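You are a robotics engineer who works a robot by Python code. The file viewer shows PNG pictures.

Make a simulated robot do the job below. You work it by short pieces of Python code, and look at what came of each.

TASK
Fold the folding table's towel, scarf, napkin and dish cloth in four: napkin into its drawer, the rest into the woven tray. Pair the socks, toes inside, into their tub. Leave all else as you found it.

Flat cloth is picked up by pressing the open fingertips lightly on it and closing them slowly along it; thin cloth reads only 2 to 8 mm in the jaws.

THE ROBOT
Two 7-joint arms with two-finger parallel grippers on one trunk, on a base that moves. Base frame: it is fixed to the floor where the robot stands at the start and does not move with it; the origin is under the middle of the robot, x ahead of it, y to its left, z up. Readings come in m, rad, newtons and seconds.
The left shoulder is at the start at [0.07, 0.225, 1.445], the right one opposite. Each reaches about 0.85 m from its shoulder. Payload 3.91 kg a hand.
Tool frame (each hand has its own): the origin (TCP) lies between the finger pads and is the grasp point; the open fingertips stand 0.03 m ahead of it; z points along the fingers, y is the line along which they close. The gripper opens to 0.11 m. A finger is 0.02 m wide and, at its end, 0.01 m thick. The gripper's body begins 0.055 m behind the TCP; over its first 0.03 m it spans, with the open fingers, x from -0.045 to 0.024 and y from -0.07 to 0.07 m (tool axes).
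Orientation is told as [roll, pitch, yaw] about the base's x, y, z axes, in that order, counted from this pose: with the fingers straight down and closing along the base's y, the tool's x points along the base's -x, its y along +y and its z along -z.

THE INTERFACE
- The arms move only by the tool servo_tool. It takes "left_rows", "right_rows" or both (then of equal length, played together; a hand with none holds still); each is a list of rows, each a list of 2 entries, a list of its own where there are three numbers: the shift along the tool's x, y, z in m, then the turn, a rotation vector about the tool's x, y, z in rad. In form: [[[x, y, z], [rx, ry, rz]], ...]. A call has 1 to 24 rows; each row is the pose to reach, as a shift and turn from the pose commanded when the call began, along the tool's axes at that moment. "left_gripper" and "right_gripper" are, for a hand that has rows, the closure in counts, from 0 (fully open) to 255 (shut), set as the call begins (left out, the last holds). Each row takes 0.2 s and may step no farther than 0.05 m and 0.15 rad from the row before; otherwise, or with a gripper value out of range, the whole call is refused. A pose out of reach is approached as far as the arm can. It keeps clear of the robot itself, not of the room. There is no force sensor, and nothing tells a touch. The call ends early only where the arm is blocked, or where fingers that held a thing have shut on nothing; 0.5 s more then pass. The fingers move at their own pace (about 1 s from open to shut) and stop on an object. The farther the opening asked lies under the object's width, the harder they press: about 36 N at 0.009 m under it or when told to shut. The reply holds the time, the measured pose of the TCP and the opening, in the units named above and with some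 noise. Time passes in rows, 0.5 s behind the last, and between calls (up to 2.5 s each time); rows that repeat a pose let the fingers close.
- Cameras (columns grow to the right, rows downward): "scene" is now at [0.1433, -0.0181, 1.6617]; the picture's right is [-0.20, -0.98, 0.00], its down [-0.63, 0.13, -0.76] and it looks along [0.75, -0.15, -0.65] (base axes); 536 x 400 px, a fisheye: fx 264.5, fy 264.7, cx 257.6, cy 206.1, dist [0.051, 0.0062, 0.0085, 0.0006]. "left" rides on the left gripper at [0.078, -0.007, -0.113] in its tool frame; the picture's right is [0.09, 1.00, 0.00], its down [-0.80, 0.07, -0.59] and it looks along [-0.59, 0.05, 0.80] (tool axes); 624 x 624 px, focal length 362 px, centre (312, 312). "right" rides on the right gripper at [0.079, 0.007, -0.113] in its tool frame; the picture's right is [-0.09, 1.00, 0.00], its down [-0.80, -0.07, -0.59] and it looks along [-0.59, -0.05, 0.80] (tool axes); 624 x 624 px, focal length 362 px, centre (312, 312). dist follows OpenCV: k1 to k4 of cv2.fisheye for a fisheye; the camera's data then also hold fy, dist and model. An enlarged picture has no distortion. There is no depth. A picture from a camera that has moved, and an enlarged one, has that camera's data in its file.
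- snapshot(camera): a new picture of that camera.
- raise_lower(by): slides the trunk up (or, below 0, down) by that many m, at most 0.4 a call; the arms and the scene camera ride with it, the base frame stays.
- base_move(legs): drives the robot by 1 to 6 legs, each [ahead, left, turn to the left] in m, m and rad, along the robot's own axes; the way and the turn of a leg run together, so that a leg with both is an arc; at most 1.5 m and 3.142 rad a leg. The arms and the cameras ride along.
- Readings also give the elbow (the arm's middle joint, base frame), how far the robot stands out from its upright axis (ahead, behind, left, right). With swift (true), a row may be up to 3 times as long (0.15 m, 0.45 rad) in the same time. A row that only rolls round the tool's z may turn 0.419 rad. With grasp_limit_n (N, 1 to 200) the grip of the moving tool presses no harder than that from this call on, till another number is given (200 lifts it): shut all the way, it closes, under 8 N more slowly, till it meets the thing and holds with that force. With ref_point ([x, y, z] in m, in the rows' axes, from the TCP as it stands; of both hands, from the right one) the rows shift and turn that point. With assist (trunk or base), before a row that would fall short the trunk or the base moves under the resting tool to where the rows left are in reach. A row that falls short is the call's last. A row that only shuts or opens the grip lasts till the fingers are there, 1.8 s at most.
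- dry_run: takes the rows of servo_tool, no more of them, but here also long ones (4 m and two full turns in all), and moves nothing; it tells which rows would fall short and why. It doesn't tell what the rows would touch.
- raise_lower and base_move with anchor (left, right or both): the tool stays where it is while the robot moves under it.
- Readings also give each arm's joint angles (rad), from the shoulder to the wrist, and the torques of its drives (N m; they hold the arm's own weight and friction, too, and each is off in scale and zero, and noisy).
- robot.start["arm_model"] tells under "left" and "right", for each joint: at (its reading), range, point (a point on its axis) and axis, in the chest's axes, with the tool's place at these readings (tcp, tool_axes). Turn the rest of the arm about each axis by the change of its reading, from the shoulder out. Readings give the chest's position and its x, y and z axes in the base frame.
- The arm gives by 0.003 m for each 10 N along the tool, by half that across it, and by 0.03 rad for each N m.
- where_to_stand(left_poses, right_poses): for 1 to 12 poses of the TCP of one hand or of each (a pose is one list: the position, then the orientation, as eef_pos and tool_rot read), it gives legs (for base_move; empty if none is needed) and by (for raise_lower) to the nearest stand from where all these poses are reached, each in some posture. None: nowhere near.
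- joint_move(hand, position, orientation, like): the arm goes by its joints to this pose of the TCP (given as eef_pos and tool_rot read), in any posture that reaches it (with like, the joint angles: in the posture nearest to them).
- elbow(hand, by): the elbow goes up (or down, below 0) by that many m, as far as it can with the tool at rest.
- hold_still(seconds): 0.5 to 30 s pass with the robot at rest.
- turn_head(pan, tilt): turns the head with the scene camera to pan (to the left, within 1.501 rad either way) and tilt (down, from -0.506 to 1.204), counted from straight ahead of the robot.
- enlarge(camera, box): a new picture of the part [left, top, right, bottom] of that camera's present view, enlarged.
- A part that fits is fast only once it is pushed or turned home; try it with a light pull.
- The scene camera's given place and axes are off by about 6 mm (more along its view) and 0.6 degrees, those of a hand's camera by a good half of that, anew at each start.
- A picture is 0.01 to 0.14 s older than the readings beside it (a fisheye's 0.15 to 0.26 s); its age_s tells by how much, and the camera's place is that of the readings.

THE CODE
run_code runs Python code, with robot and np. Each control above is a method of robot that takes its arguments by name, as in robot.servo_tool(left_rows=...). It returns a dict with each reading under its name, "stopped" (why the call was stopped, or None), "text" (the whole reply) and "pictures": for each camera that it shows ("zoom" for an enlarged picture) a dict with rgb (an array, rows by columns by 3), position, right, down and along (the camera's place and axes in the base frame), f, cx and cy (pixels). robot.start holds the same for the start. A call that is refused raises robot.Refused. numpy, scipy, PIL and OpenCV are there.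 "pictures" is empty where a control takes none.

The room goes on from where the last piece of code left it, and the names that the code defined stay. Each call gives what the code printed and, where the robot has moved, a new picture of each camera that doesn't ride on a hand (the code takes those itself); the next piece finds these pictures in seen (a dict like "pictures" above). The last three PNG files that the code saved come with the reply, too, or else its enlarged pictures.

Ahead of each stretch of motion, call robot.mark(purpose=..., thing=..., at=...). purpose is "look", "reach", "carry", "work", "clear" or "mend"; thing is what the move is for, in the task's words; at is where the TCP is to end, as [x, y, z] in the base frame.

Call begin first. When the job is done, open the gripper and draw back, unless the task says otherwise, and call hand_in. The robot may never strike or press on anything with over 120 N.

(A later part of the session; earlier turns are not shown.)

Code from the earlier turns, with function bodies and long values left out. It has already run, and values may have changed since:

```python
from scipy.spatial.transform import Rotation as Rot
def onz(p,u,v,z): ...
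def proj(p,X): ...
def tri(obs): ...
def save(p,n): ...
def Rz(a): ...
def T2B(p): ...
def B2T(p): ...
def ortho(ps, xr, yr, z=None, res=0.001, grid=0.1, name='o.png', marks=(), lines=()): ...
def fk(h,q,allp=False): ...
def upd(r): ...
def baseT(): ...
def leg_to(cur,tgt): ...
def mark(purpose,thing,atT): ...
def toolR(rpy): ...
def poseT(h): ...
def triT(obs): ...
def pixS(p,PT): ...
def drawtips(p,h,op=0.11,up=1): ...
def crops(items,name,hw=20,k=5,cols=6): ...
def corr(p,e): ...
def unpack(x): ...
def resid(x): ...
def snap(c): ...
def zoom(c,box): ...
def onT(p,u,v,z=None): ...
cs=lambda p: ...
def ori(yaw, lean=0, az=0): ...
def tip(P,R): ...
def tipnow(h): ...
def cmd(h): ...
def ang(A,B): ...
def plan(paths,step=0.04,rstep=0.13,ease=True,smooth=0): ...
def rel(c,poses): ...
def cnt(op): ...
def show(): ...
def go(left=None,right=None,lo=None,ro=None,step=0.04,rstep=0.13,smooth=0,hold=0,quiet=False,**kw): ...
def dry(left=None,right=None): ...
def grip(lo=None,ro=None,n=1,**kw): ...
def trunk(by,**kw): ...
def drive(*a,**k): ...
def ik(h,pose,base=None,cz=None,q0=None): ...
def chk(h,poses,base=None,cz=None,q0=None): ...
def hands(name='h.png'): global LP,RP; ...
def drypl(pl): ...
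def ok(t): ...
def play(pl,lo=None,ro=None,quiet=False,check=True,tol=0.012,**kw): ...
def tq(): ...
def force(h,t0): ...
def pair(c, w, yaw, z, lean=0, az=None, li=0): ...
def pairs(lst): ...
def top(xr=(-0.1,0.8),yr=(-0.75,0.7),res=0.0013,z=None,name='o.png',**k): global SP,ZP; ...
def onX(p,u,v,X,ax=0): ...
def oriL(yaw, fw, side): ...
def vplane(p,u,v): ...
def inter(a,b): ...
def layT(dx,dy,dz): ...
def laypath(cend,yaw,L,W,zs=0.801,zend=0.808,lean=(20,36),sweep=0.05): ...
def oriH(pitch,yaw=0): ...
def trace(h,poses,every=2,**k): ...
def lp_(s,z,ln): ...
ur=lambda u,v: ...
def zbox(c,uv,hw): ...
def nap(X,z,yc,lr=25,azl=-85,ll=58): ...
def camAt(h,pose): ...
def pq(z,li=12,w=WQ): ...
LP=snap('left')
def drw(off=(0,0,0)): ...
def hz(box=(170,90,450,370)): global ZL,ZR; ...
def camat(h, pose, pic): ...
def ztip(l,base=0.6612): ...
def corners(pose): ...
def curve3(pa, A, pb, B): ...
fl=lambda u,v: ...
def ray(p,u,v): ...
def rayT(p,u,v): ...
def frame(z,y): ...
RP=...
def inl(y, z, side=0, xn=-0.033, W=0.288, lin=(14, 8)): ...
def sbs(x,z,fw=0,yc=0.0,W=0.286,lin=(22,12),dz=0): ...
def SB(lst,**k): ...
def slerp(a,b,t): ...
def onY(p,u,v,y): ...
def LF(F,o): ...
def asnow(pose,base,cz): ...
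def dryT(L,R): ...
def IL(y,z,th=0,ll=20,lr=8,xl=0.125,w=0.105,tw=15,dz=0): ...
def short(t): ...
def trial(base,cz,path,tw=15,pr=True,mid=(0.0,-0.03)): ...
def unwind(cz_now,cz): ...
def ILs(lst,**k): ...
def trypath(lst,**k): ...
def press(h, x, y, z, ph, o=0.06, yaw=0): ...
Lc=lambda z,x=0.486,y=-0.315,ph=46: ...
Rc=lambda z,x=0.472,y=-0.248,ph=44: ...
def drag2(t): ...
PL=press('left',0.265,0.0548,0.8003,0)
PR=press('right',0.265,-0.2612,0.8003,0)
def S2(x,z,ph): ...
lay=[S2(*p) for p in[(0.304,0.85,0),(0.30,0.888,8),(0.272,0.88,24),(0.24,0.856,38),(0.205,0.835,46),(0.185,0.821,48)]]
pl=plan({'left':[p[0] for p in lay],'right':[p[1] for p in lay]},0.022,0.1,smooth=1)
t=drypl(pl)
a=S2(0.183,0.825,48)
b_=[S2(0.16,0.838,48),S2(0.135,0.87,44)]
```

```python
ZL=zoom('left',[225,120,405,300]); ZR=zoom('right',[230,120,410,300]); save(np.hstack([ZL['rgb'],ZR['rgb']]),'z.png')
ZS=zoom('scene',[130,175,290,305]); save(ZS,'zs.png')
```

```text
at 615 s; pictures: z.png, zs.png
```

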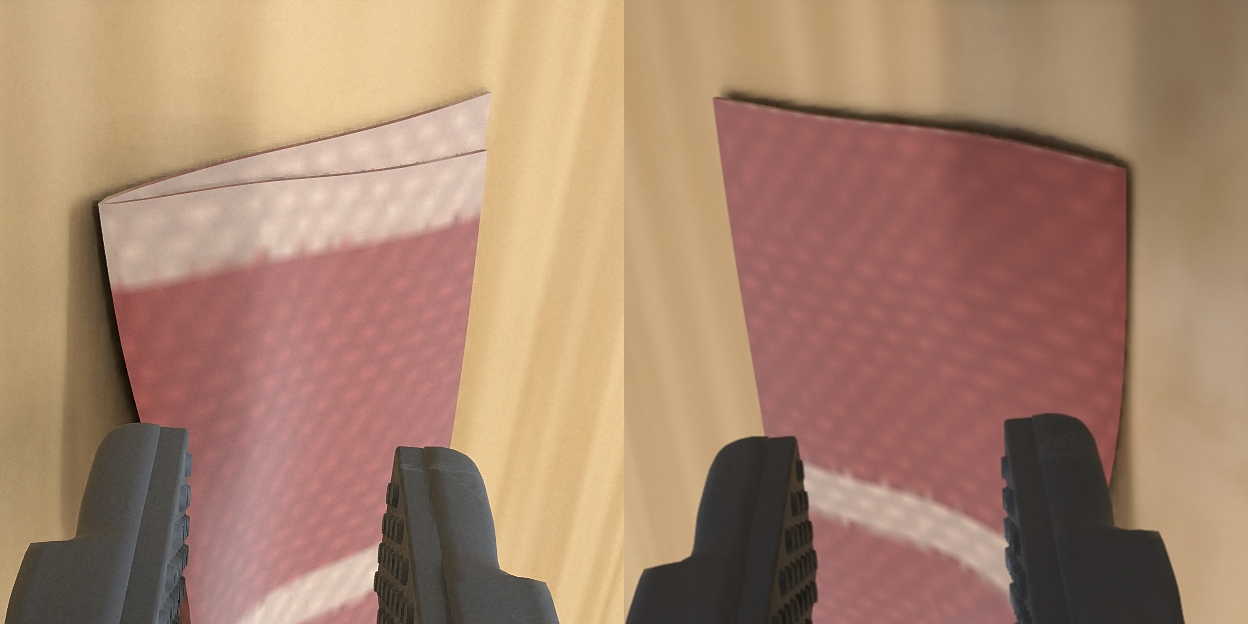

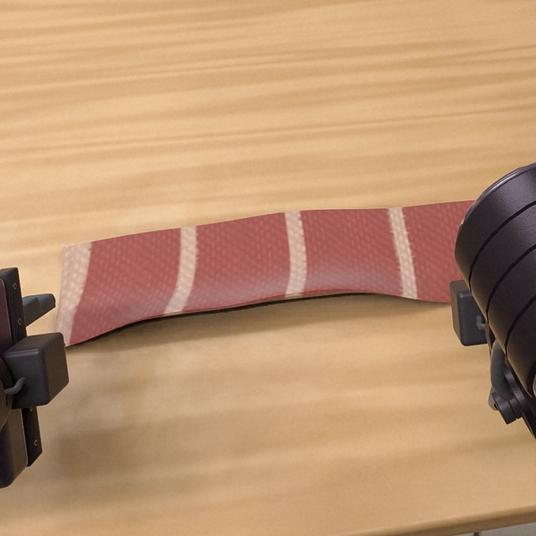

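```python
for n,uv,z in(('crease end',(100,203),0.806),('low corner',(490,93),0.803),('top corner',(487,151),0.805),('low mid',(310,142),0.803),('top mid',(310,173),0.807)): print(n,np.round(onT(ZL,*uv,z=z),4))
for n,uv,z in(('R corner',(90,98),0.805),('R crease',(503,168),0.806)): print(n,np.round(onT(ZR,*uv,z=z),4))
print('crease end',triT([(ZL,100,203),(ZS,68,346)]),'low corner',triT([(ZL,490,93),(ZS,62,248)]))
print('stripe1 crease',triT([(LP,282,325),(ZS,173,308)]))
LY=0.042; LX=0.205
def seqL(yaw,base=(-0.305,-0.51,0),cz=1.26,lean=8):
    s=[tip((0.17,-0.04,0.87),slerp(cmd('left')[1],ori(yaw,10,0),0.6)),tip((0.178,-0.10,0.84),ori(yaw,10,0)),tip((0.178,-0.10,0.804),ori(yaw,10,0)),tip((0.19,-0.03,0.85),ori(yaw,5,0)),tip((LX,LY,0.80),ori(yaw)),tip((0.27,-0.08,0.95),ori(yaw,lean,0))]
    Rx=lambda th:Rot.from_rotvec([np.radians(th),0,0]).as_matrix()
    for y,z,th in[(-0.48,1.115,0),(-0.58,1.055,0),(-0.645,0.955,-5),(-0.59,0.92,-15),(-0.52,0.84,-10)]: s.append(asnow(tip((0.31,y,z),Rx(th)@ori(yaw,lean,0)),base,cz))
    return s
park=[tip((0.09,-0.36,0.93),ori(90,35,0)),tip((0.0,-0.50,0.95),ori(90,20,0))]
for yaw in(0,-180):
    s=seqL(yaw); print(yaw,short(dryT(s,park+[park[-1]]*(len(s)-2)))); chk('left',s)
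chk('right',park)
```

```text
crease end [0.1521 0.0722 0.806 ]
low corner [0.2498 0.0792 0.803 ]
top corner [0.2495 0.0687 0.805 ]
low mid [0.2001 0.0752 0.803 ]
top mid [0.1967 0.0714 0.807 ]
R corner [ 0.2492 -0.2864  0.805 ]
R crease [ 0.1483 -0.2852  0.806 ]
crease end (array([0.1654, 0.065 , 0.7873]), array([0.0007, 0.0007])) low corner (array([0.2514, 0.0782, 0.8007]), array([0.001, 0.001]))
stripe1 crease (array([ 0.1648, -0.0235,  0.8221]), array([0.0009, 0.0009]))
0 left hand would fall short: row 9 (row 9: the arm would meet the robot's body; short by 0.118 m and 0.105 rad | right hand would fall short: row 1, 2, 3, 4, 5, 6, 7, 8, 9, 10, 11 (row 1: joint 4, 5 at its end (1 is at the shoulder); short by 0.072 m and 0.087 rad
left [ 0.158 -0.044  0.897] err 0.0000 [ 1.79  0.49 -1.83  2.01 -1.45 -0.3   2.49] elbow [0.03 0.2  1.21]
left [ 0.173 -0.1    0.87 ] err 0.0000 [ 1.64  0.38 -1.73  1.72 -1.39 -0.12  2.91] elbow [0.05 0.17 1.17]
left [ 0.173 -0.1    0.834] err 0.0000 [ 1.58  0.37 -1.77  1.69 -1.33 -0.18  2.88] elbow [0.05 0.17 1.15]
left [ 0.187 -0.03   0.88 ] err 0.0000 [ 1.67  0.56 -1.73  1.7  -1.42 -0.01  2.72] elbow [0.03 0.22 1.17]
left [0.205 0.042 0.83 ] err 0.0000 [ 1.6   0.66 -1.81  1.56 -1.35  0.03  2.48] elbow [0.01 0.25 1.16]
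left [ 0.266 -0.08   0.98 ] err 0.0000 [ 1.9   0.27 -1.81  1.31 -1.45  0.23  2.6 ] elbow [0.04 0.14 1.24]
left [ 0.304 -0.118  1.036] err 0.0000 [ 2.03 -0.   -1.98  0.93 -1.45  0.5   2.46] elbow [0.04 0.06 1.28]
left [ 0.304 -0.218  0.976] err 0.0000 [ 1.9  -0.37 -2.16  0.58 -1.34  0.65  2.54] elbow [ 0.03 -0.05  1.23]
left [ 0.304 -0.28   0.876] err 0.0177 [ 1.74 -0.38 -2.23  0.67 -0.99  0.55  2.82] elbow [ 0.03 -0.05  1.19]
left [ 0.304 -0.22   0.84 ] err 0.0000 [ 1.7  -0.08 -2.14  0.95 -0.83  0.41  2.81] elbow [0.06 0.04 1.18]
left [ 0.304 -0.153  0.76 ] err 0.0000 [ 1.59 -0.02 -2.25  0.96 -0.77  0.34  2.75] elbow [0.06 0.06 1.15]
-180 left hand would fall short: row 9 (row 9: the arm would meet the robot's body; short by 0.118 m and 0.105 rad | right hand would fall short: row 1, 2, 3, 4, 5, 6, 7, 8, 9, 10, 11 (row 1: joint 4, 5 at its end (1 is at the shoulder); short by 0.072 m and 0.087 rad
left [ 0.158 -0.036  0.897] err 0.0000 [ 1.7   0.77 -1.75  2.11 -1.23 -0.33  0.34] elbow [-0.01  0.27  1.18]
left [ 0.173 -0.1    0.87 ] err 0.0000 [ 1.71  0.37 -1.82  1.74 -1.32 -0.07 -0.21] elbow [0.05 0.17 1.19]
left [ 0.173 -0.1    0.834] err 0.0000 [ 1.65  0.36 -1.86  1.7  -1.26 -0.13 -0.23] elbow [0.05 0.16 1.17]
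left [ 0.187 -0.03   0.88 ] err 0.0000 [ 1.75  0.54 -1.83  1.72 -1.35  0.05 -0.4 ] elbow [0.03 0.22 1.19]
left [0.205 0.042 0.83 ] err 0.0000 [ 1.68  0.64 -1.92  1.58 -1.29  0.09 -0.64] elbow [0.02 0.24 1.17]
left [ 0.266 -0.08   0.98 ] err 0.0000 [ 1.9   0.27 -1.81  1.31 -1.45  0.23 -0.54] elbow [0.04 0.14 1.24]
left [ 0.304 -0.118  1.036] err 0.0000 [ 2.03 -0.   -1.98  0.92 -1.45  0.5  -0.68] elbow [0.04 0.06 1.28]
left [ 0.304 -0.218  0.976] err 0.0000 [ 1.9  -0.37 -2.16  0.58 -1.34  0.65 -0.6 ] elbow [ 0.03 -0.05  1.23]
left [ 0.304 -0.28   0.876] err 0.0177 [ 1.74 -0.38 -2.23  0.67 -0.99  0.55 -0.32] elbow [ 0.03 -0.05  1.19]
left [ 0.304 -0.22   0.84 ] err 0.0000 [ 1.7  -0.08 -2.14  0.95 -0.83  0.42 -0.33] elbow [0.06 0.04 1.18]
left [ 0.304 -0.153  0.76 ] err 0.0000 [ 1.59 -0.02 -2.25  0.96 -0.77  0.34 -0.39] elbow [0.06 0.06 1.15]
right [ 0.073 -0.36   0.955] err 0.0388 [ 1.84  1.14 -1.69  2.49 -1.45 -0.34  1.34] elbow [-0.1  -0.64  1.19]
right [-0.01  -0.5    0.978] err 0.0333 [ 1.34  1.92 -1.01  2.49 -1.45  0.21  0.63] elbow [-0.32 -0.66  1.18]
at 615 s; pictures: scene
```

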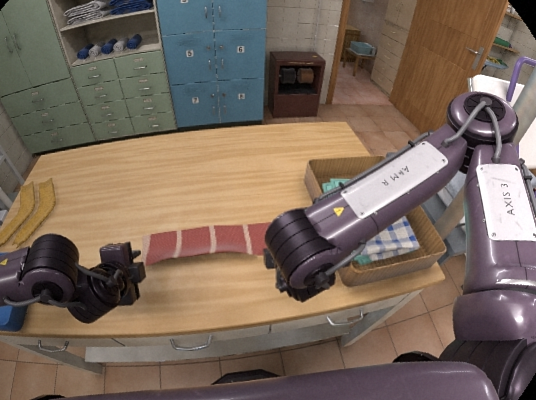

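```python
Rx=lambda th:Rot.from_rotvec([np.radians(th),0,0]).as_matrix()
def seqR(y0,y1,base=(-0.305,-0.40,0),cz=1.26,lean=5):
    s=[tip((0.18,-0.262,0.88),slerp(cmd('right')[1],ori(y0,5,0),0.45)),tip((0.20,-0.262,0.85),ori(y0)),tip((0.20,-0.26,0.80),Rx(2)@ori(y0)),tip((0.24,-0.24,0.90),ori(y0+(y1-y0)*0.33,lean,0)),tip((0.28,-0.23,0.97),ori(y0+(y1-y0)*0.66,lean,0))]
    for y,z,th in[(-0.48,1.115,0),(-0.58,1.055,0),(-0.645,0.955,-5),(-0.59,0.92,-15),(-0.52,0.84,-10)]: s.append(asnow(tip((0.31,y,z),Rx(th)@ori(y1,lean,0)),base,cz))
    return s
sl=[tip((0.16,0.0,0.88),slerp(cmd('left')[1],ori(-180,5,0),0.5)),tip((0.168,-0.085,0.85),ori(-180)),tip((0.168,-0.085,0.8025),ori(-180)),tip((0.17,0.05,0.92),ori(-180,10,0))]
for y0,y1 in((0,180),(180,0)):
    s=seqR(y0,y1); print(y0,y1,short(dryT(sl+[sl[-1]]*(len(s)-4),s))); chk('right',s)
print('tilt check: heights of +Y and -Y fingertips',(Rx(2)@[0,0.035,0])[2])
```

```text
0 180 every row is in reach
right [ 0.167 -0.258  0.907] err 0.0000 [ 1.85  0.48 -1.89  2.03 -1.42 -0.32  2.27] elbow [ 0.03 -0.49  1.22]
right [ 0.2   -0.262  0.88 ] err 0.0000 [ 1.68  0.48 -1.76  1.56 -1.44  0.1   2.64] elbow [ 0.04 -0.49  1.18]
right [ 0.2   -0.261  0.83 ] err 0.0000 [ 1.59  0.49 -1.79  1.53 -1.33  0.05  2.61] elbow [ 0.04 -0.5   1.15]
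right [ 0.237 -0.24   0.93 ] err 0.0000 [ 1.86  0.38 -1.86  1.47 -1.37  0.21  1.62] elbow [ 0.04 -0.46  1.23]
right [ 0.277 -0.23   1.   ] err 0.0000 [ 2.07  0.2  -2.06  1.24 -1.33  0.51  0.5 ] elbow [ 0.03 -0.42  1.29]
right [ 0.305 -0.228  1.036] err 0.0000 [ 2.24  0.02 -2.4   1.13 -1.06  0.86 -0.49] elbow [ 0.01 -0.37  1.33]
right [ 0.305 -0.328  0.976] err 0.0000 [ 2.2   0.26 -2.48  1.3  -0.96  0.69 -0.56] elbow [ 0.01 -0.44  1.31]
right [ 0.305 -0.39   0.876] err 0.0000 [ 2.02  0.33 -2.55  1.29 -0.9   0.5  -0.62] elbow [ 0.03 -0.46  1.26]
right [ 0.305 -0.33   0.84 ] err 0.0000 [ 1.9   0.07 -2.55  1.16 -1.    0.46 -0.5 ] elbow [ 0.05 -0.38  1.23]
right [ 0.305 -0.263  0.761] err 0.0000 [ 1.68 -0.06 -2.52  0.96 -0.91  0.44 -0.44] elbow [ 0.06 -0.34  1.17]
180 0 every row is in reach
right [ 0.167 -0.266  0.907] err 0.0000 [ 1.99  0.75 -2.08  2.16 -0.98 -0.28  0.6 ] elbow [-0.02 -0.56  1.24]
right [ 0.2   -0.262  0.88 ] err 0.0000 [ 2.    0.37 -2.21  1.64 -1.07  0.37 -0.34] elbow [ 0.03 -0.47  1.26]
right [ 0.2   -0.261  0.83 ] err 0.0000 [ 1.89  0.37 -2.24  1.61 -0.98  0.3  -0.35] elbow [ 0.04 -0.47  1.23]
right [ 0.237 -0.24   0.93 ] err 0.0000 [ 1.97  0.34 -2.02  1.5  -1.24  0.31  0.61] elbow [ 0.03 -0.46  1.26]
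right [ 0.277 -0.23   1.   ] err 0.0000 [ 1.98  0.23 -1.91  1.2  -1.45  0.39  1.44] elbow [ 0.04 -0.42  1.26]
right [ 0.305 -0.228  1.036] err 0.0000 [ 2.06  0.09 -2.05  0.97 -1.45  0.58  2.39] elbow [ 0.03 -0.38  1.28]
right [ 0.305 -0.328  0.976] err 0.0000 [ 2.01  0.37 -2.1   1.19 -1.33  0.45  2.35] elbow [ 0.03 -0.46  1.26]
right [ 0.305 -0.39   0.876] err 0.0000 [ 1.86  0.45 -2.2   1.2  -1.19  0.3   2.32] elbow [ 0.03 -0.49  1.22]
right [ 0.305 -0.33   0.84 ] err 0.0000 [ 1.76  0.18 -2.24  1.07 -1.25  0.23  2.44] elbow [ 0.06 -0.41  1.2 ]
right [ 0.305 -0.263  0.761] err 0.0000 [ 1.57  0.02 -2.24  0.86 -1.13  0.24  2.49] elbow [ 0.06 -0.36  1.14]
tilt check: heights of +Y and -Y fingertips 0.001221482384587534
at 615 s; pictures: scene
```

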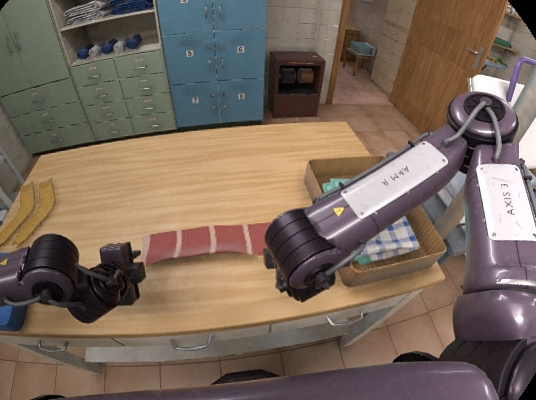

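```python
l0=cmd('left'); r0=cmd('right')
Lp=[tip((0.155,0.01,0.885),slerp(l0[1],ori(-180),0.45)),tip((0.167,-0.075,0.865),slerp(l0[1],ori(-180),0.92)),tip((0.168,-0.085,0.835),ori(-180)),tip((0.168,-0.085,0.8028),ori(-180))]
Rp=[tip((0.17,-0.265,0.885),slerp(r0[1],ori(180),0.45)),tip((0.195,-0.265,0.875),slerp(r0[1],ori(180),0.92)),tip((0.20,-0.263,0.86),Rx(1)@ori(180)),tip((0.20,-0.261,0.845),Rx(2)@ori(180))]
mark('work','scarf (red striped cloth)',Lp[-1][0])
go(left=Lp,right=Rp,lo=0.09,ro=0.066,step=0.03,rstep=0.14)
hands(); top((0.05,0.45),(-0.4,0.2),res=0.0007,grid=0.05)
```

```text
left tip [ 0.1692 -0.0884  0.8026] err [ 0.0011 -0.0034 -0.0002] open 0.0905 elb [0.05 0.15 1.21] q [ 1.8   0.32 -2.03  1.67 -1.16  0.17 -0.24]
right tip [ 0.2003 -0.2618  0.8456] err [ 0.0003 -0.0008  0.0006] open 0.0662 elb [ 0.03 -0.48  1.25] q [ 1.98  0.44 -2.17  1.68 -1.08  0.33 -0.34]
at 619 s; pictures: scene, h.png, o.png
```

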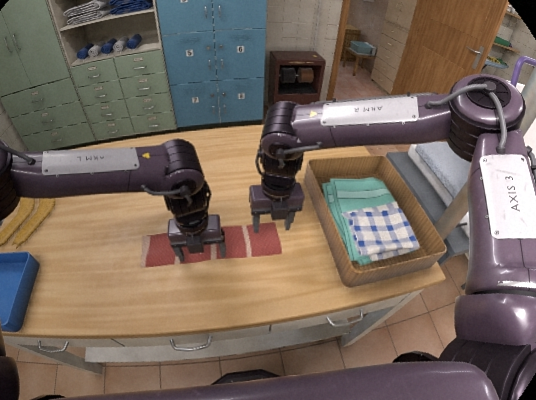

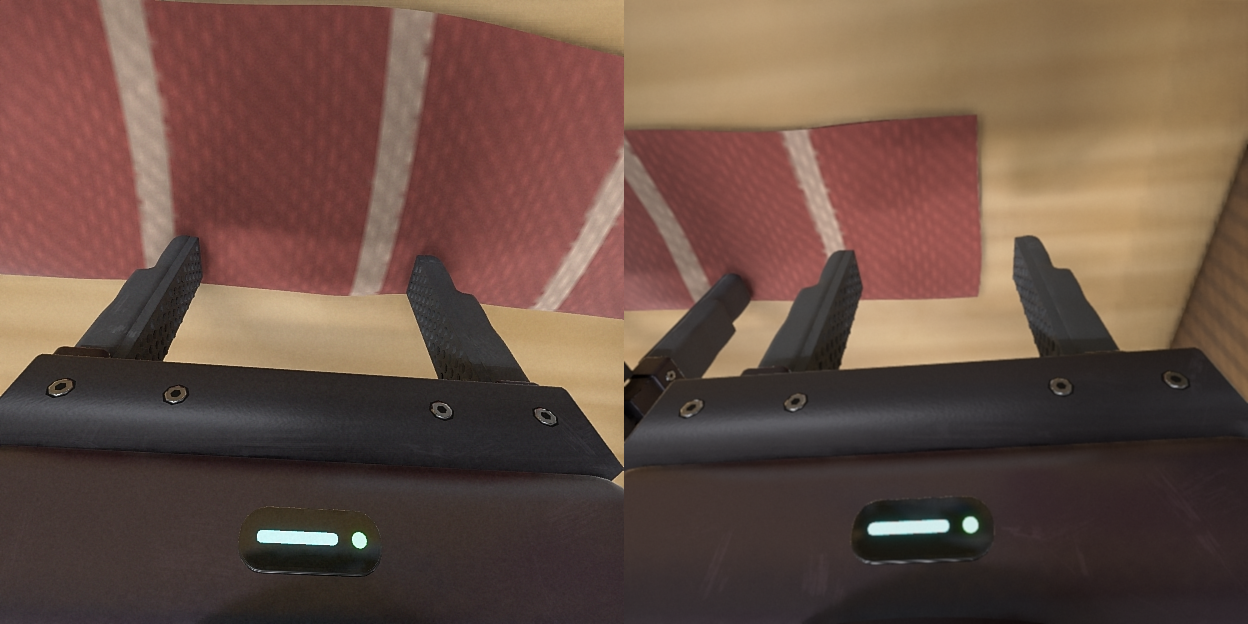

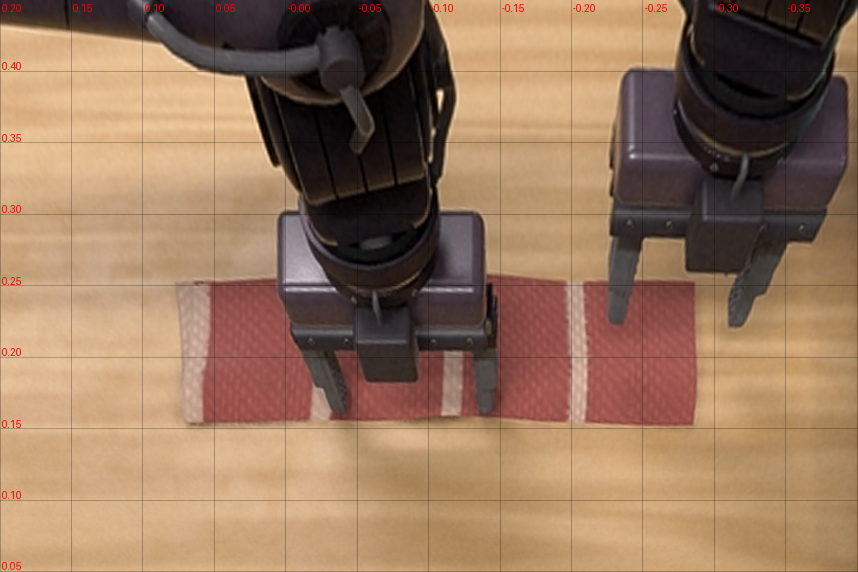

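```python
e=[onT(RP,*uv,z=0.804) for uv in((352,116),(353,160),(356,210),(355,296))]; print(np.round(e,4))
yh=e[2][1]; yc=yh-0.004+0.033; xc=(e[0][0]+e[3][0])/2; print(xc,yc)
RPn=lambda z:tip((xc,yc,z),Rx(1.6)@ori(180))
mark('reach','scarf (red striped cloth)',RPn(0.8)[0])
go(left=[tip((0.168,-0.08,0.83),ori(-180)),tip((0.17,-0.02,0.88),ori(-180,5,0)),tip((0.18,0.08,0.92),ori(-180,10,0))],right=[RPn(0.825),RPn(0.808),RPn(0.8003)],step=0.035)
ZR=zoom('right',[190,130,430,370]); save(ZR,'z.png')
```

```text
[[ 0.2523 -0.2828  0.804 ]
 [ 0.2335 -0.2828  0.804 ]
 [ 0.2088 -0.2839  0.804 ]
 [ 0.1551 -0.2824  0.804 ]]
0.2036551755152108 -0.25486928786281904
left tip [0.1807 0.0783 0.9179] err [ 0.0007 -0.0016 -0.0021] open 0.0905 elb [-0.05  0.3   1.25] q [ 2.12  0.88 -2.05  1.98 -1.3   0.14 -0.51]
right tip [ 0.2047 -0.2549  0.802 ] err [ 0.0011 -0.      0.0017] open 0.0662 elb [ 0.04 -0.47  1.23] q [ 1.89  0.38 -2.21  1.62 -1.01  0.28 -0.34]
at 621 s; pictures: scene, z.png
```

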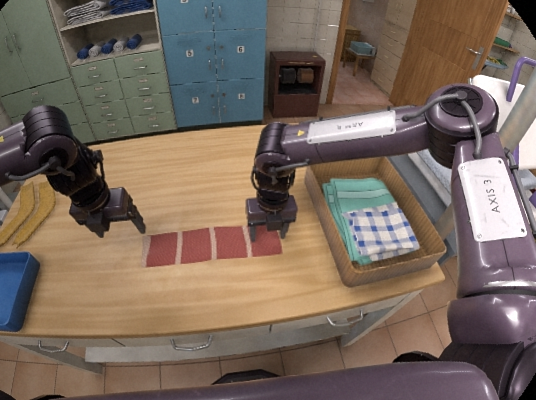

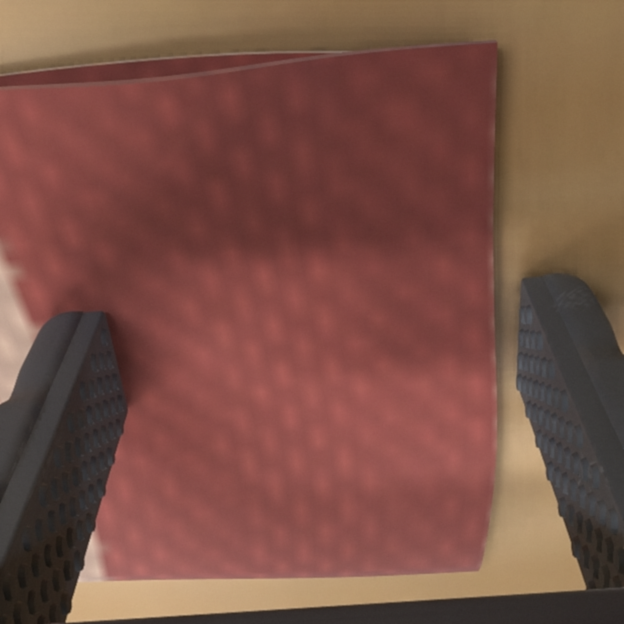

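```python
mark('work','scarf (red striped cloth)',RPn(0.8)[0])
grip(ro=0,grasp_limit_n=7.8)
ZR=zoom('right',[190,130,430,370]); save(ZR,'z.png'); ZS=zoom('scene',[225,190,315,280]); save(ZS,'zs.png')
```

```text
left tip [0.1802 0.078  0.9181] err [ 0.0002 -0.002  -0.0019] open 0.0905 elb [-0.05  0.3   1.25] q [ 2.12  0.88 -2.05  1.98 -1.3   0.14 -0.51]
right tip [ 0.2052 -0.2542  0.8032] err [0.0015 0.0007 0.0029] open 0.0139 elb [ 0.04 -0.47  1.23] q [ 1.89  0.38 -2.21  1.62 -1.01  0.28 -0.34]
at 626 s; pictures: scene, z.png, zs.png
```

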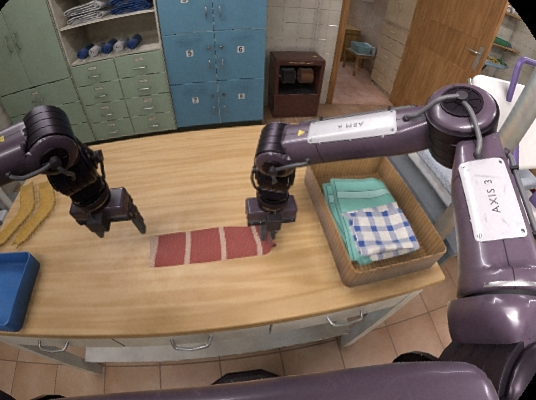

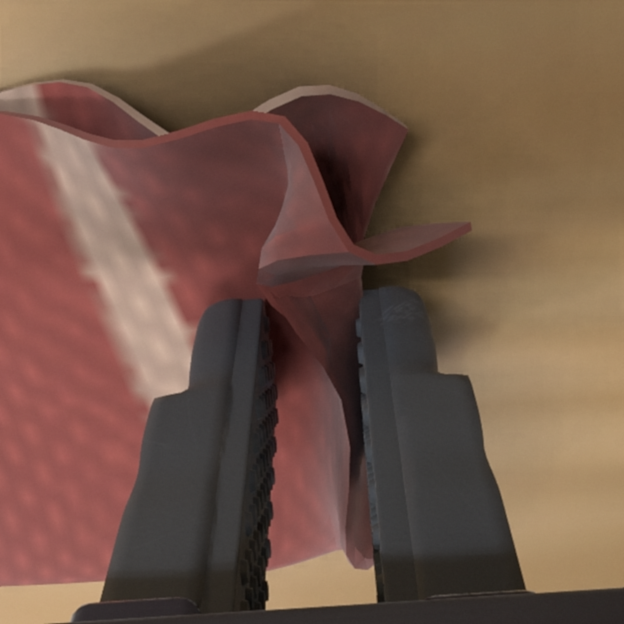

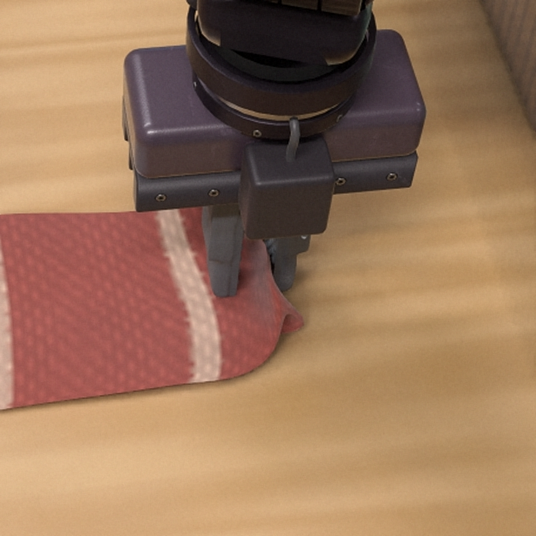

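```python
go(right=RPn(0.8042),ro=0,hold=3,grasp_limit_n=22)
ZR=zoom('right',[190,130,430,370]); save(ZR,'z.png'); ZS=zoom('scene',[225,190,315,280]); save(ZS,'zs.png')
```

```text
left tip [0.1804 0.0778 0.9182] err [ 0.0004 -0.0022 -0.0018] open 0.0905 elb [-0.05  0.3   1.25] q [ 2.12  0.88 -2.05  1.98 -1.3   0.14 -0.51]
right tip [ 0.2044 -0.2549  0.8049] err [ 0.0008 -0.0001  0.0007] open 0.0036 elb [ 0.04 -0.47  1.23] q [ 1.89  0.38 -2.2   1.62 -1.02  0.28 -0.34]
at 627 s; pictures: scene, z.png, zs.png
```

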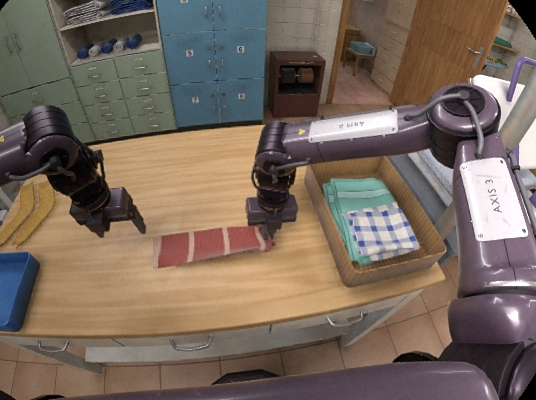

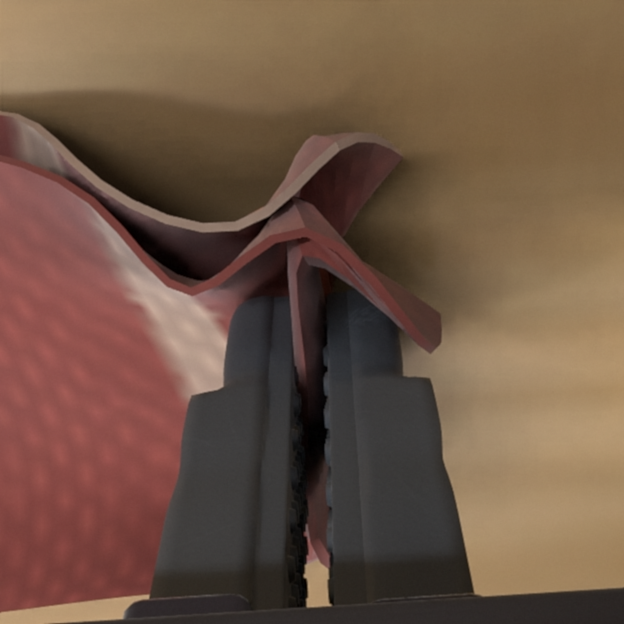

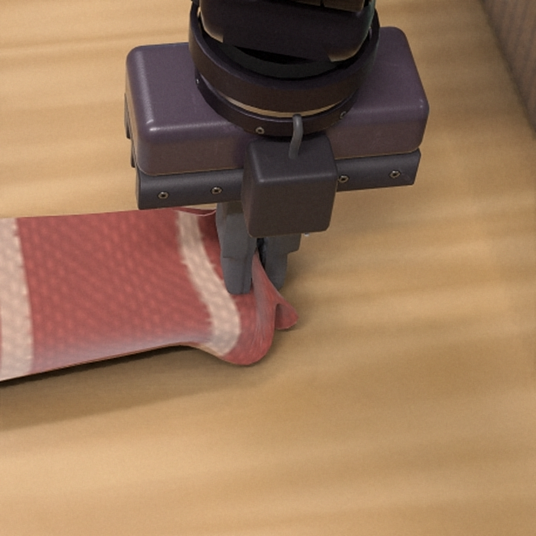

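```python
mark('carry','scarf (red striped cloth)',(0.22,-0.215,0.96))
go(right=[tip((xc,yc+0.004,0.84),ori(180)),tip((0.21,-0.215,0.93),ori(180))],step=0.03)
hands(); ZS=zoom('scene',[170,150,320,300]); save(ZS,'zs.png')
```

```text
left tip [0.1805 0.0779 0.9181] err [ 0.0005 -0.0021 -0.0019] open 0.0905 elb [-0.05  0.3   1.25] q [ 2.12  0.88 -2.05  1.98 -1.31  0.14 -0.51]
right tip [ 0.2104 -0.216   0.9296] err [ 0.0005 -0.001  -0.0004] open 0.0036 elb [ 0.02 -0.44  1.29] q [ 2.11  0.28 -2.08  1.58 -1.22  0.51 -0.32]
at 630 s; pictures: scene, h.png, zs.png
```

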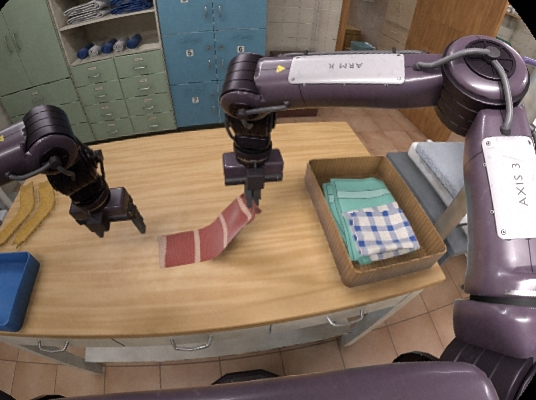

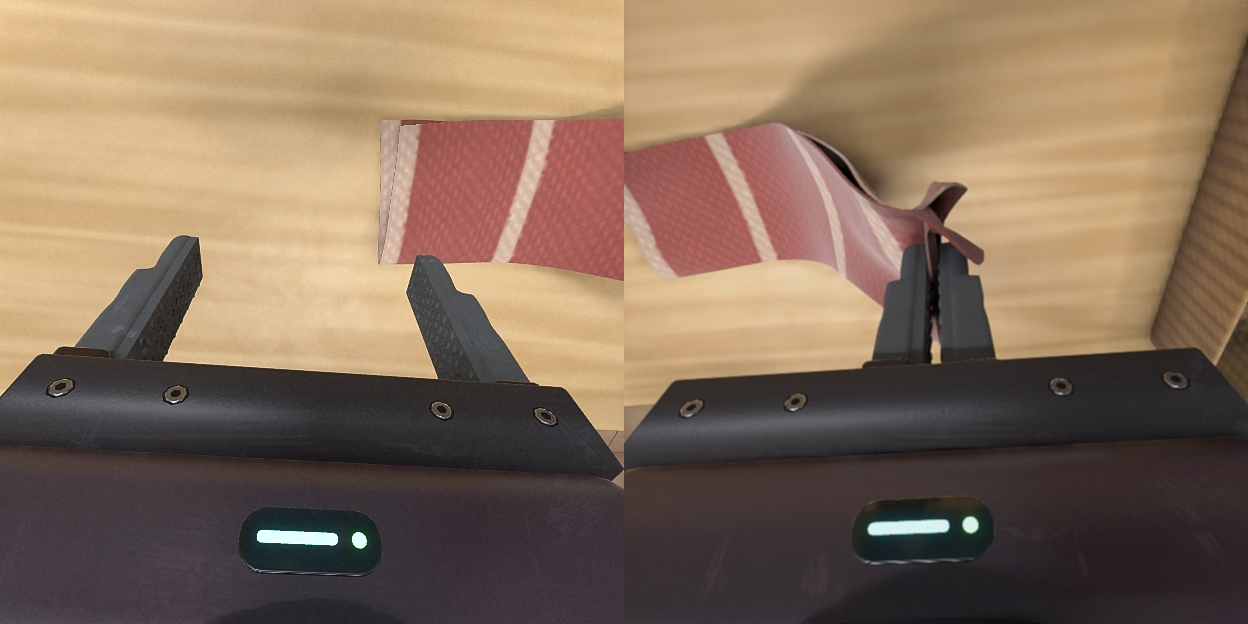

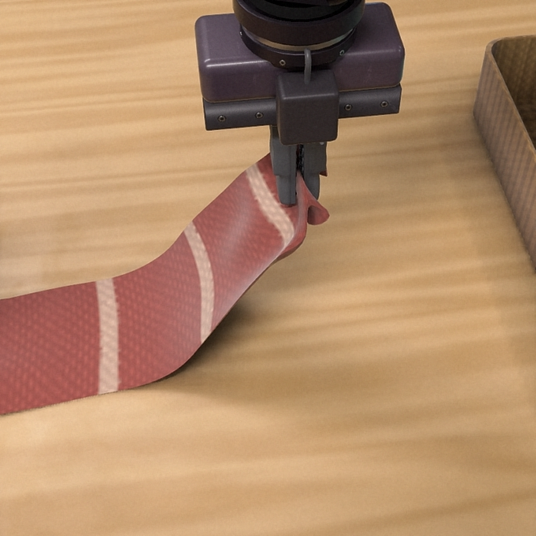

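```python
mark('carry','scarf (red striped cloth)',(0.31,-0.48,1.15))
trunk(0.12)
Rp=[tip((0.235,-0.205,1.105),ori(160,1,0)),tip((0.265,-0.21,1.13),ori(100,2,0)),tip((0.29,-0.22,1.13),ori(45,3,0)),tip((0.305,-0.228,1.125),ori(0,3,0))]
go(right=Rp,step=0.035,rstep=0.145,smooth=1)
hands(); ZS=zoom('scene',[170,130,330,290]); save(ZS,'zs.png')
```

```text
chest z 1.2708
left tip [0.1807 0.0779 1.038 ] err [0. 0. 0.] open 0.0905 elb [-0.06  0.3   1.37] q [ 2.14  0.87 -2.08  1.99 -1.29  0.15 -0.5 ]
right tip [ 0.3048 -0.2285  1.126 ] err [-0.0002 -0.0005  0.001 ] open 0.0036 elb [ 0.02 -0.38  1.42] q [ 2.15  0.08 -2.2   1.06 -1.34  0.73  2.47]
at 637 s; pictures: scene, h.png, zs.png
```

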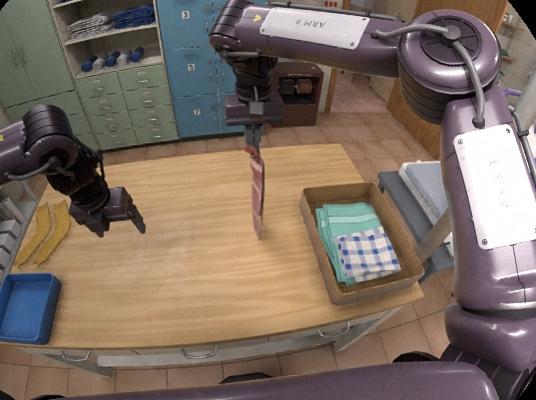

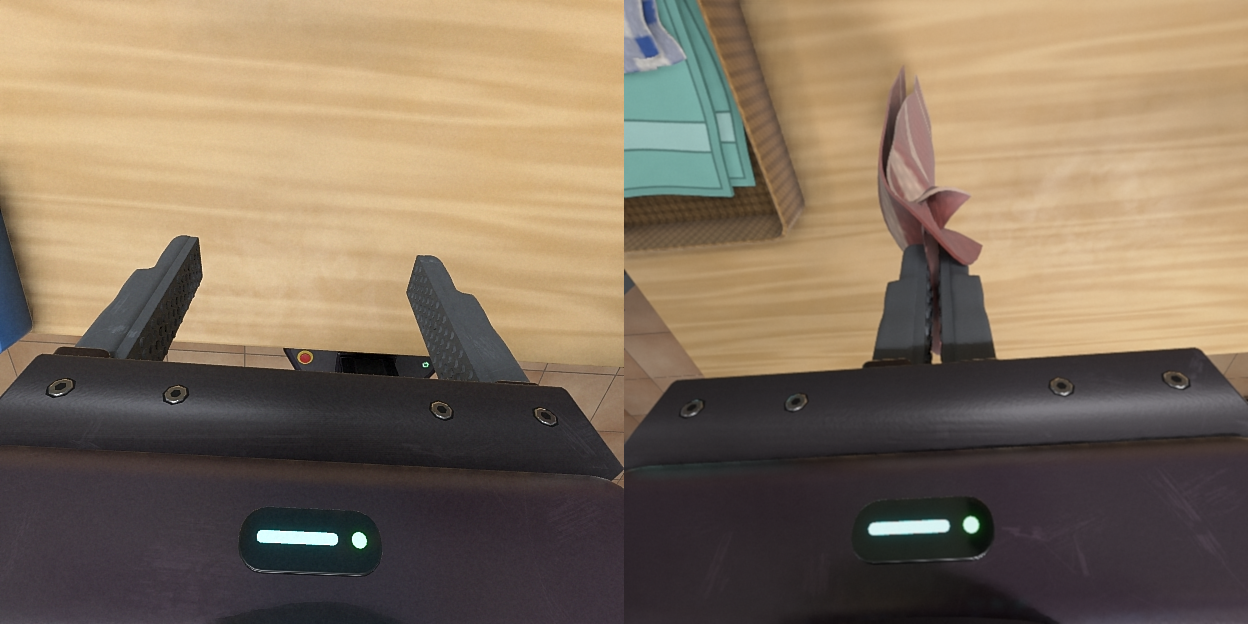

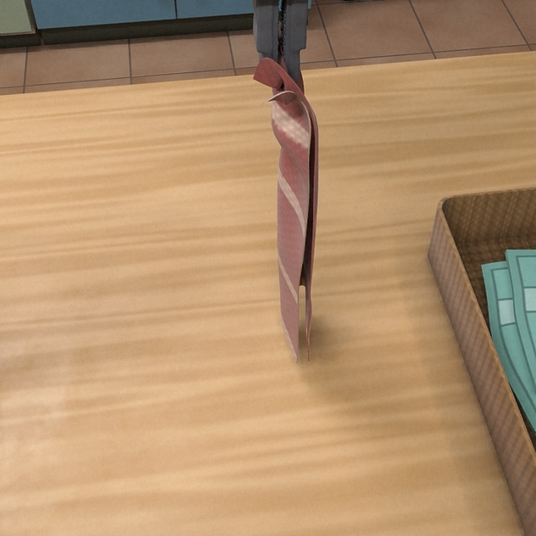

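```python
print(triT([(RP,280,65),(ZS,308,360)]),triT([(RP,292,76),(ZS,297,362)]))
mark('carry','scarf (red striped cloth)',(0.305,-0.48,1.155))
drive([-0.305,-0.40,0.0]); show()
hands(); ZS=zoom('scene',[170,130,350,310]); save(ZS,'zs.png')
```

```text
(array([ 0.256 , -0.2526,  0.838 ]), array([0.0008, 0.0008])) (array([ 0.268 , -0.2438,  0.8187]), array([0.0001, 0.0001]))
legs [[ 0.002 -0.254  0.002]] base [-0.2997 -0.4018  0.0055]
left tip [ 0.1834 -0.1734  1.038 ] err [0. 0. 0.] open 0.0905 elb [-0.05  0.05  1.37] q [ 2.14  0.87 -2.08  1.99 -1.29  0.15 -0.5 ]
right tip [ 0.3086 -0.4795  1.1259] err [0. 0. 0.] open 0.0036 elb [ 0.03 -0.63  1.42] q [ 2.15  0.08 -2.2   1.06 -1.34  0.73  2.47]
at 640 s; pictures: scene, h.png, zs.png
```

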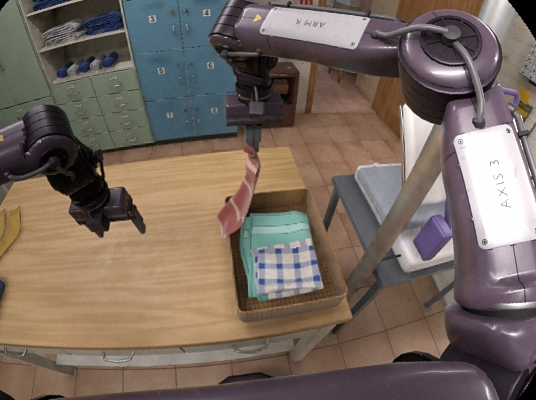

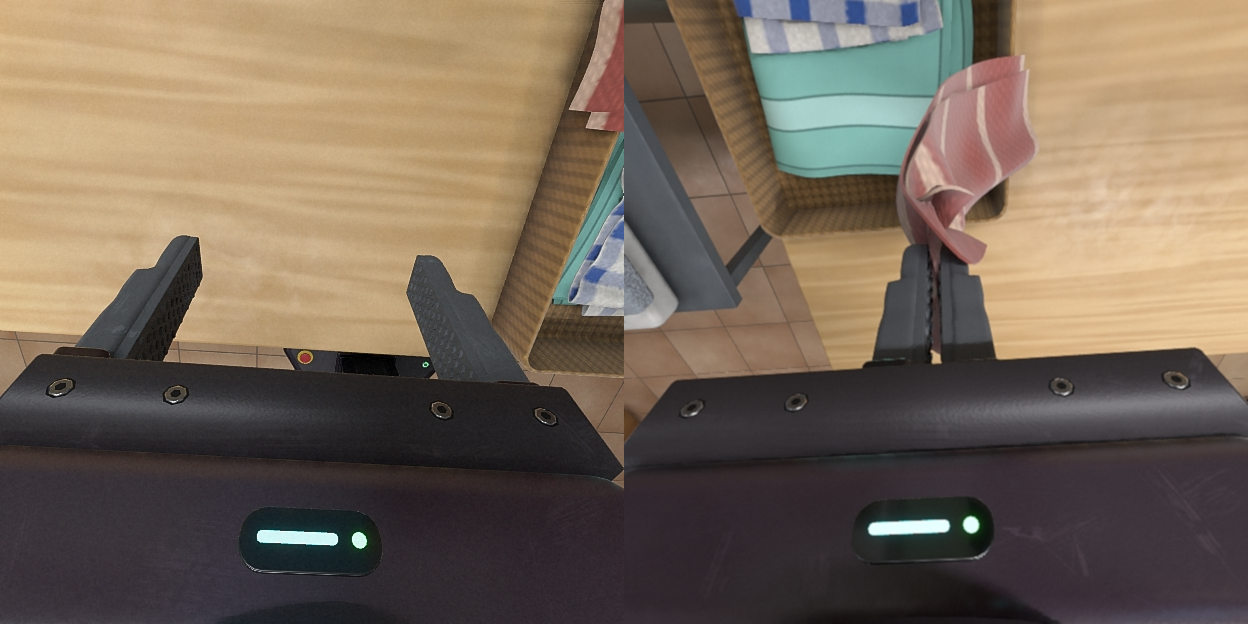

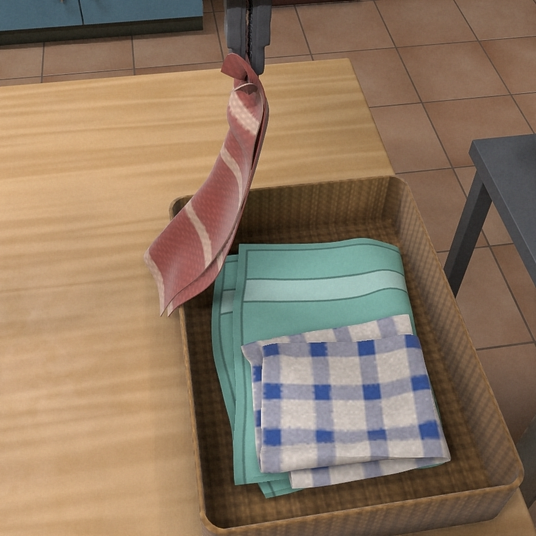

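```python
def RT(y,z,th=0,x=0.308,lean=3): return tip((x,y,z),Rx(th)@ori(0,lean,0))
mark('work','scarf (red striped cloth)',RT(-0.60,1.05,12)[0])
go(right=[RT(-0.535,1.085,6),RT(-0.60,1.05,12)],step=0.025)
hands(); ZS=zoom('scene',[190,150,350,310]); save(ZS,'zs.png')
```

```text
left tip [ 0.1832 -0.1732  1.0382] err [0. 0. 0.] open 0.0905 elb [-0.05  0.05  1.37] q [ 2.14  0.87 -2.08  1.99 -1.29  0.15 -0.5 ]
right tip [ 0.3075 -0.5996  1.0507] err [-0.0006  0.0005  0.0007] open 0.0036 elb [ 0.01 -0.77  1.38] q [ 2.05  0.56 -2.19  1.31 -1.13  0.6   2.37]
at 642 s; pictures: scene, h.png, zs.png
```

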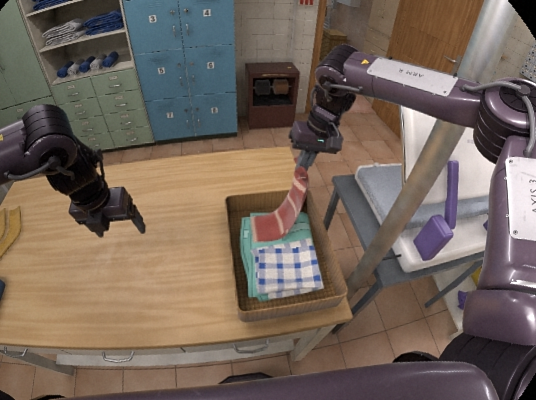

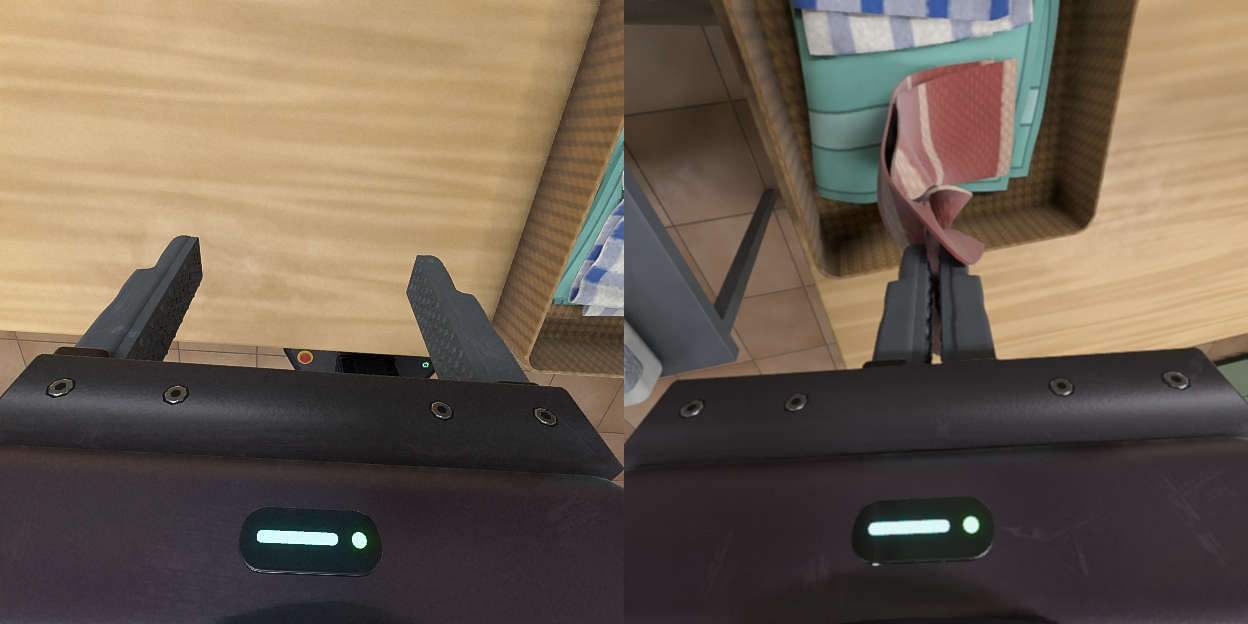

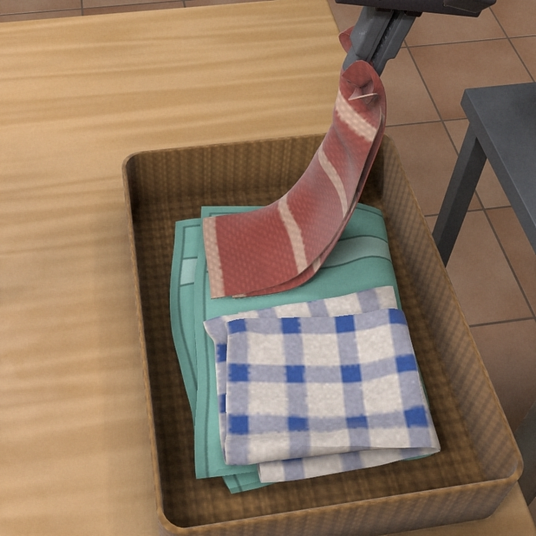

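```python
print(triT([(RP,393,60),(ZS,211,297)]),triT([(RP,382,178),(ZS,203,217)]))
print('stripe1 near',triT([(RP,294,84),(ZS,303,270)]))
print('flap corner',triT([(RP,358,247),(ZS,340,36)]),triT([(RP,347,195),(ZS,352,97)]), tipnow('right'))
ZR=zoom('right',[220,30,440,250]); save(ZR,'z.png')
```

```text
(array([ 0.259 , -0.477 ,  0.8303]), array([0.0007, 0.0007])) (array([ 0.3598, -0.482 ,  0.8268]), array([0.0016, 0.0016]))
stripe1 near (array([ 0.2657, -0.5666,  0.8465]), array([0.0004, 0.0004]))
flap corner (array([ 0.2885, -0.5839,  1.094 ]), array([0.0117, 0.0117])) (array([ 0.2741, -0.5862,  1.0595]), array([0.0011, 0.0011])) [ 0.3075 -0.5996  1.0507]
at 642 s; pictures: z.png
```

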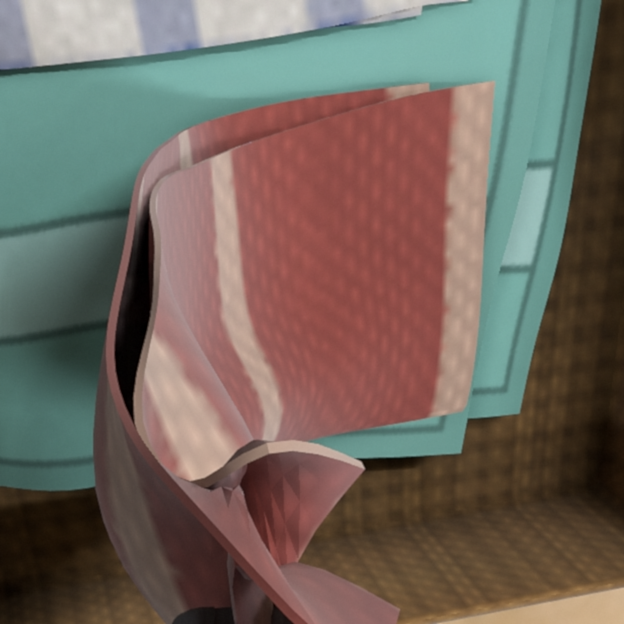

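```python
Rp=[RT(-0.628,1.015,6),RT(-0.635,0.985,-4),RT(-0.60,0.958,-16,x=0.309),RT(-0.558,0.92,-24,x=0.31),RT(-0.533,0.878,-24,x=0.31),RT(-0.525,0.852,-20,x=0.31)]
mark('work','scarf (red striped cloth)',Rp[-1][0])
go(right=Rp,step=0.025,smooth=1)
hands(); ZS=zoom('scene',[200,170,340,310]); save(ZS,'zs.png')
```

```text
left tip [ 0.1831 -0.1721  1.038 ] err [0. 0. 0.] open 0.0905 elb [-0.05  0.05  1.37] q [ 2.14  0.87 -2.07  1.99 -1.29  0.15 -0.5 ]
right tip [ 0.3097 -0.5243  0.8525] err [-0.0002  0.0008  0.0004] open 0.0036 elb [ 0.07 -0.57  1.25] q [ 1.55 -0.14 -2.36  0.71 -1.26  0.31  2.49]
at 646 s; pictures: scene, h.png, zs.png
```

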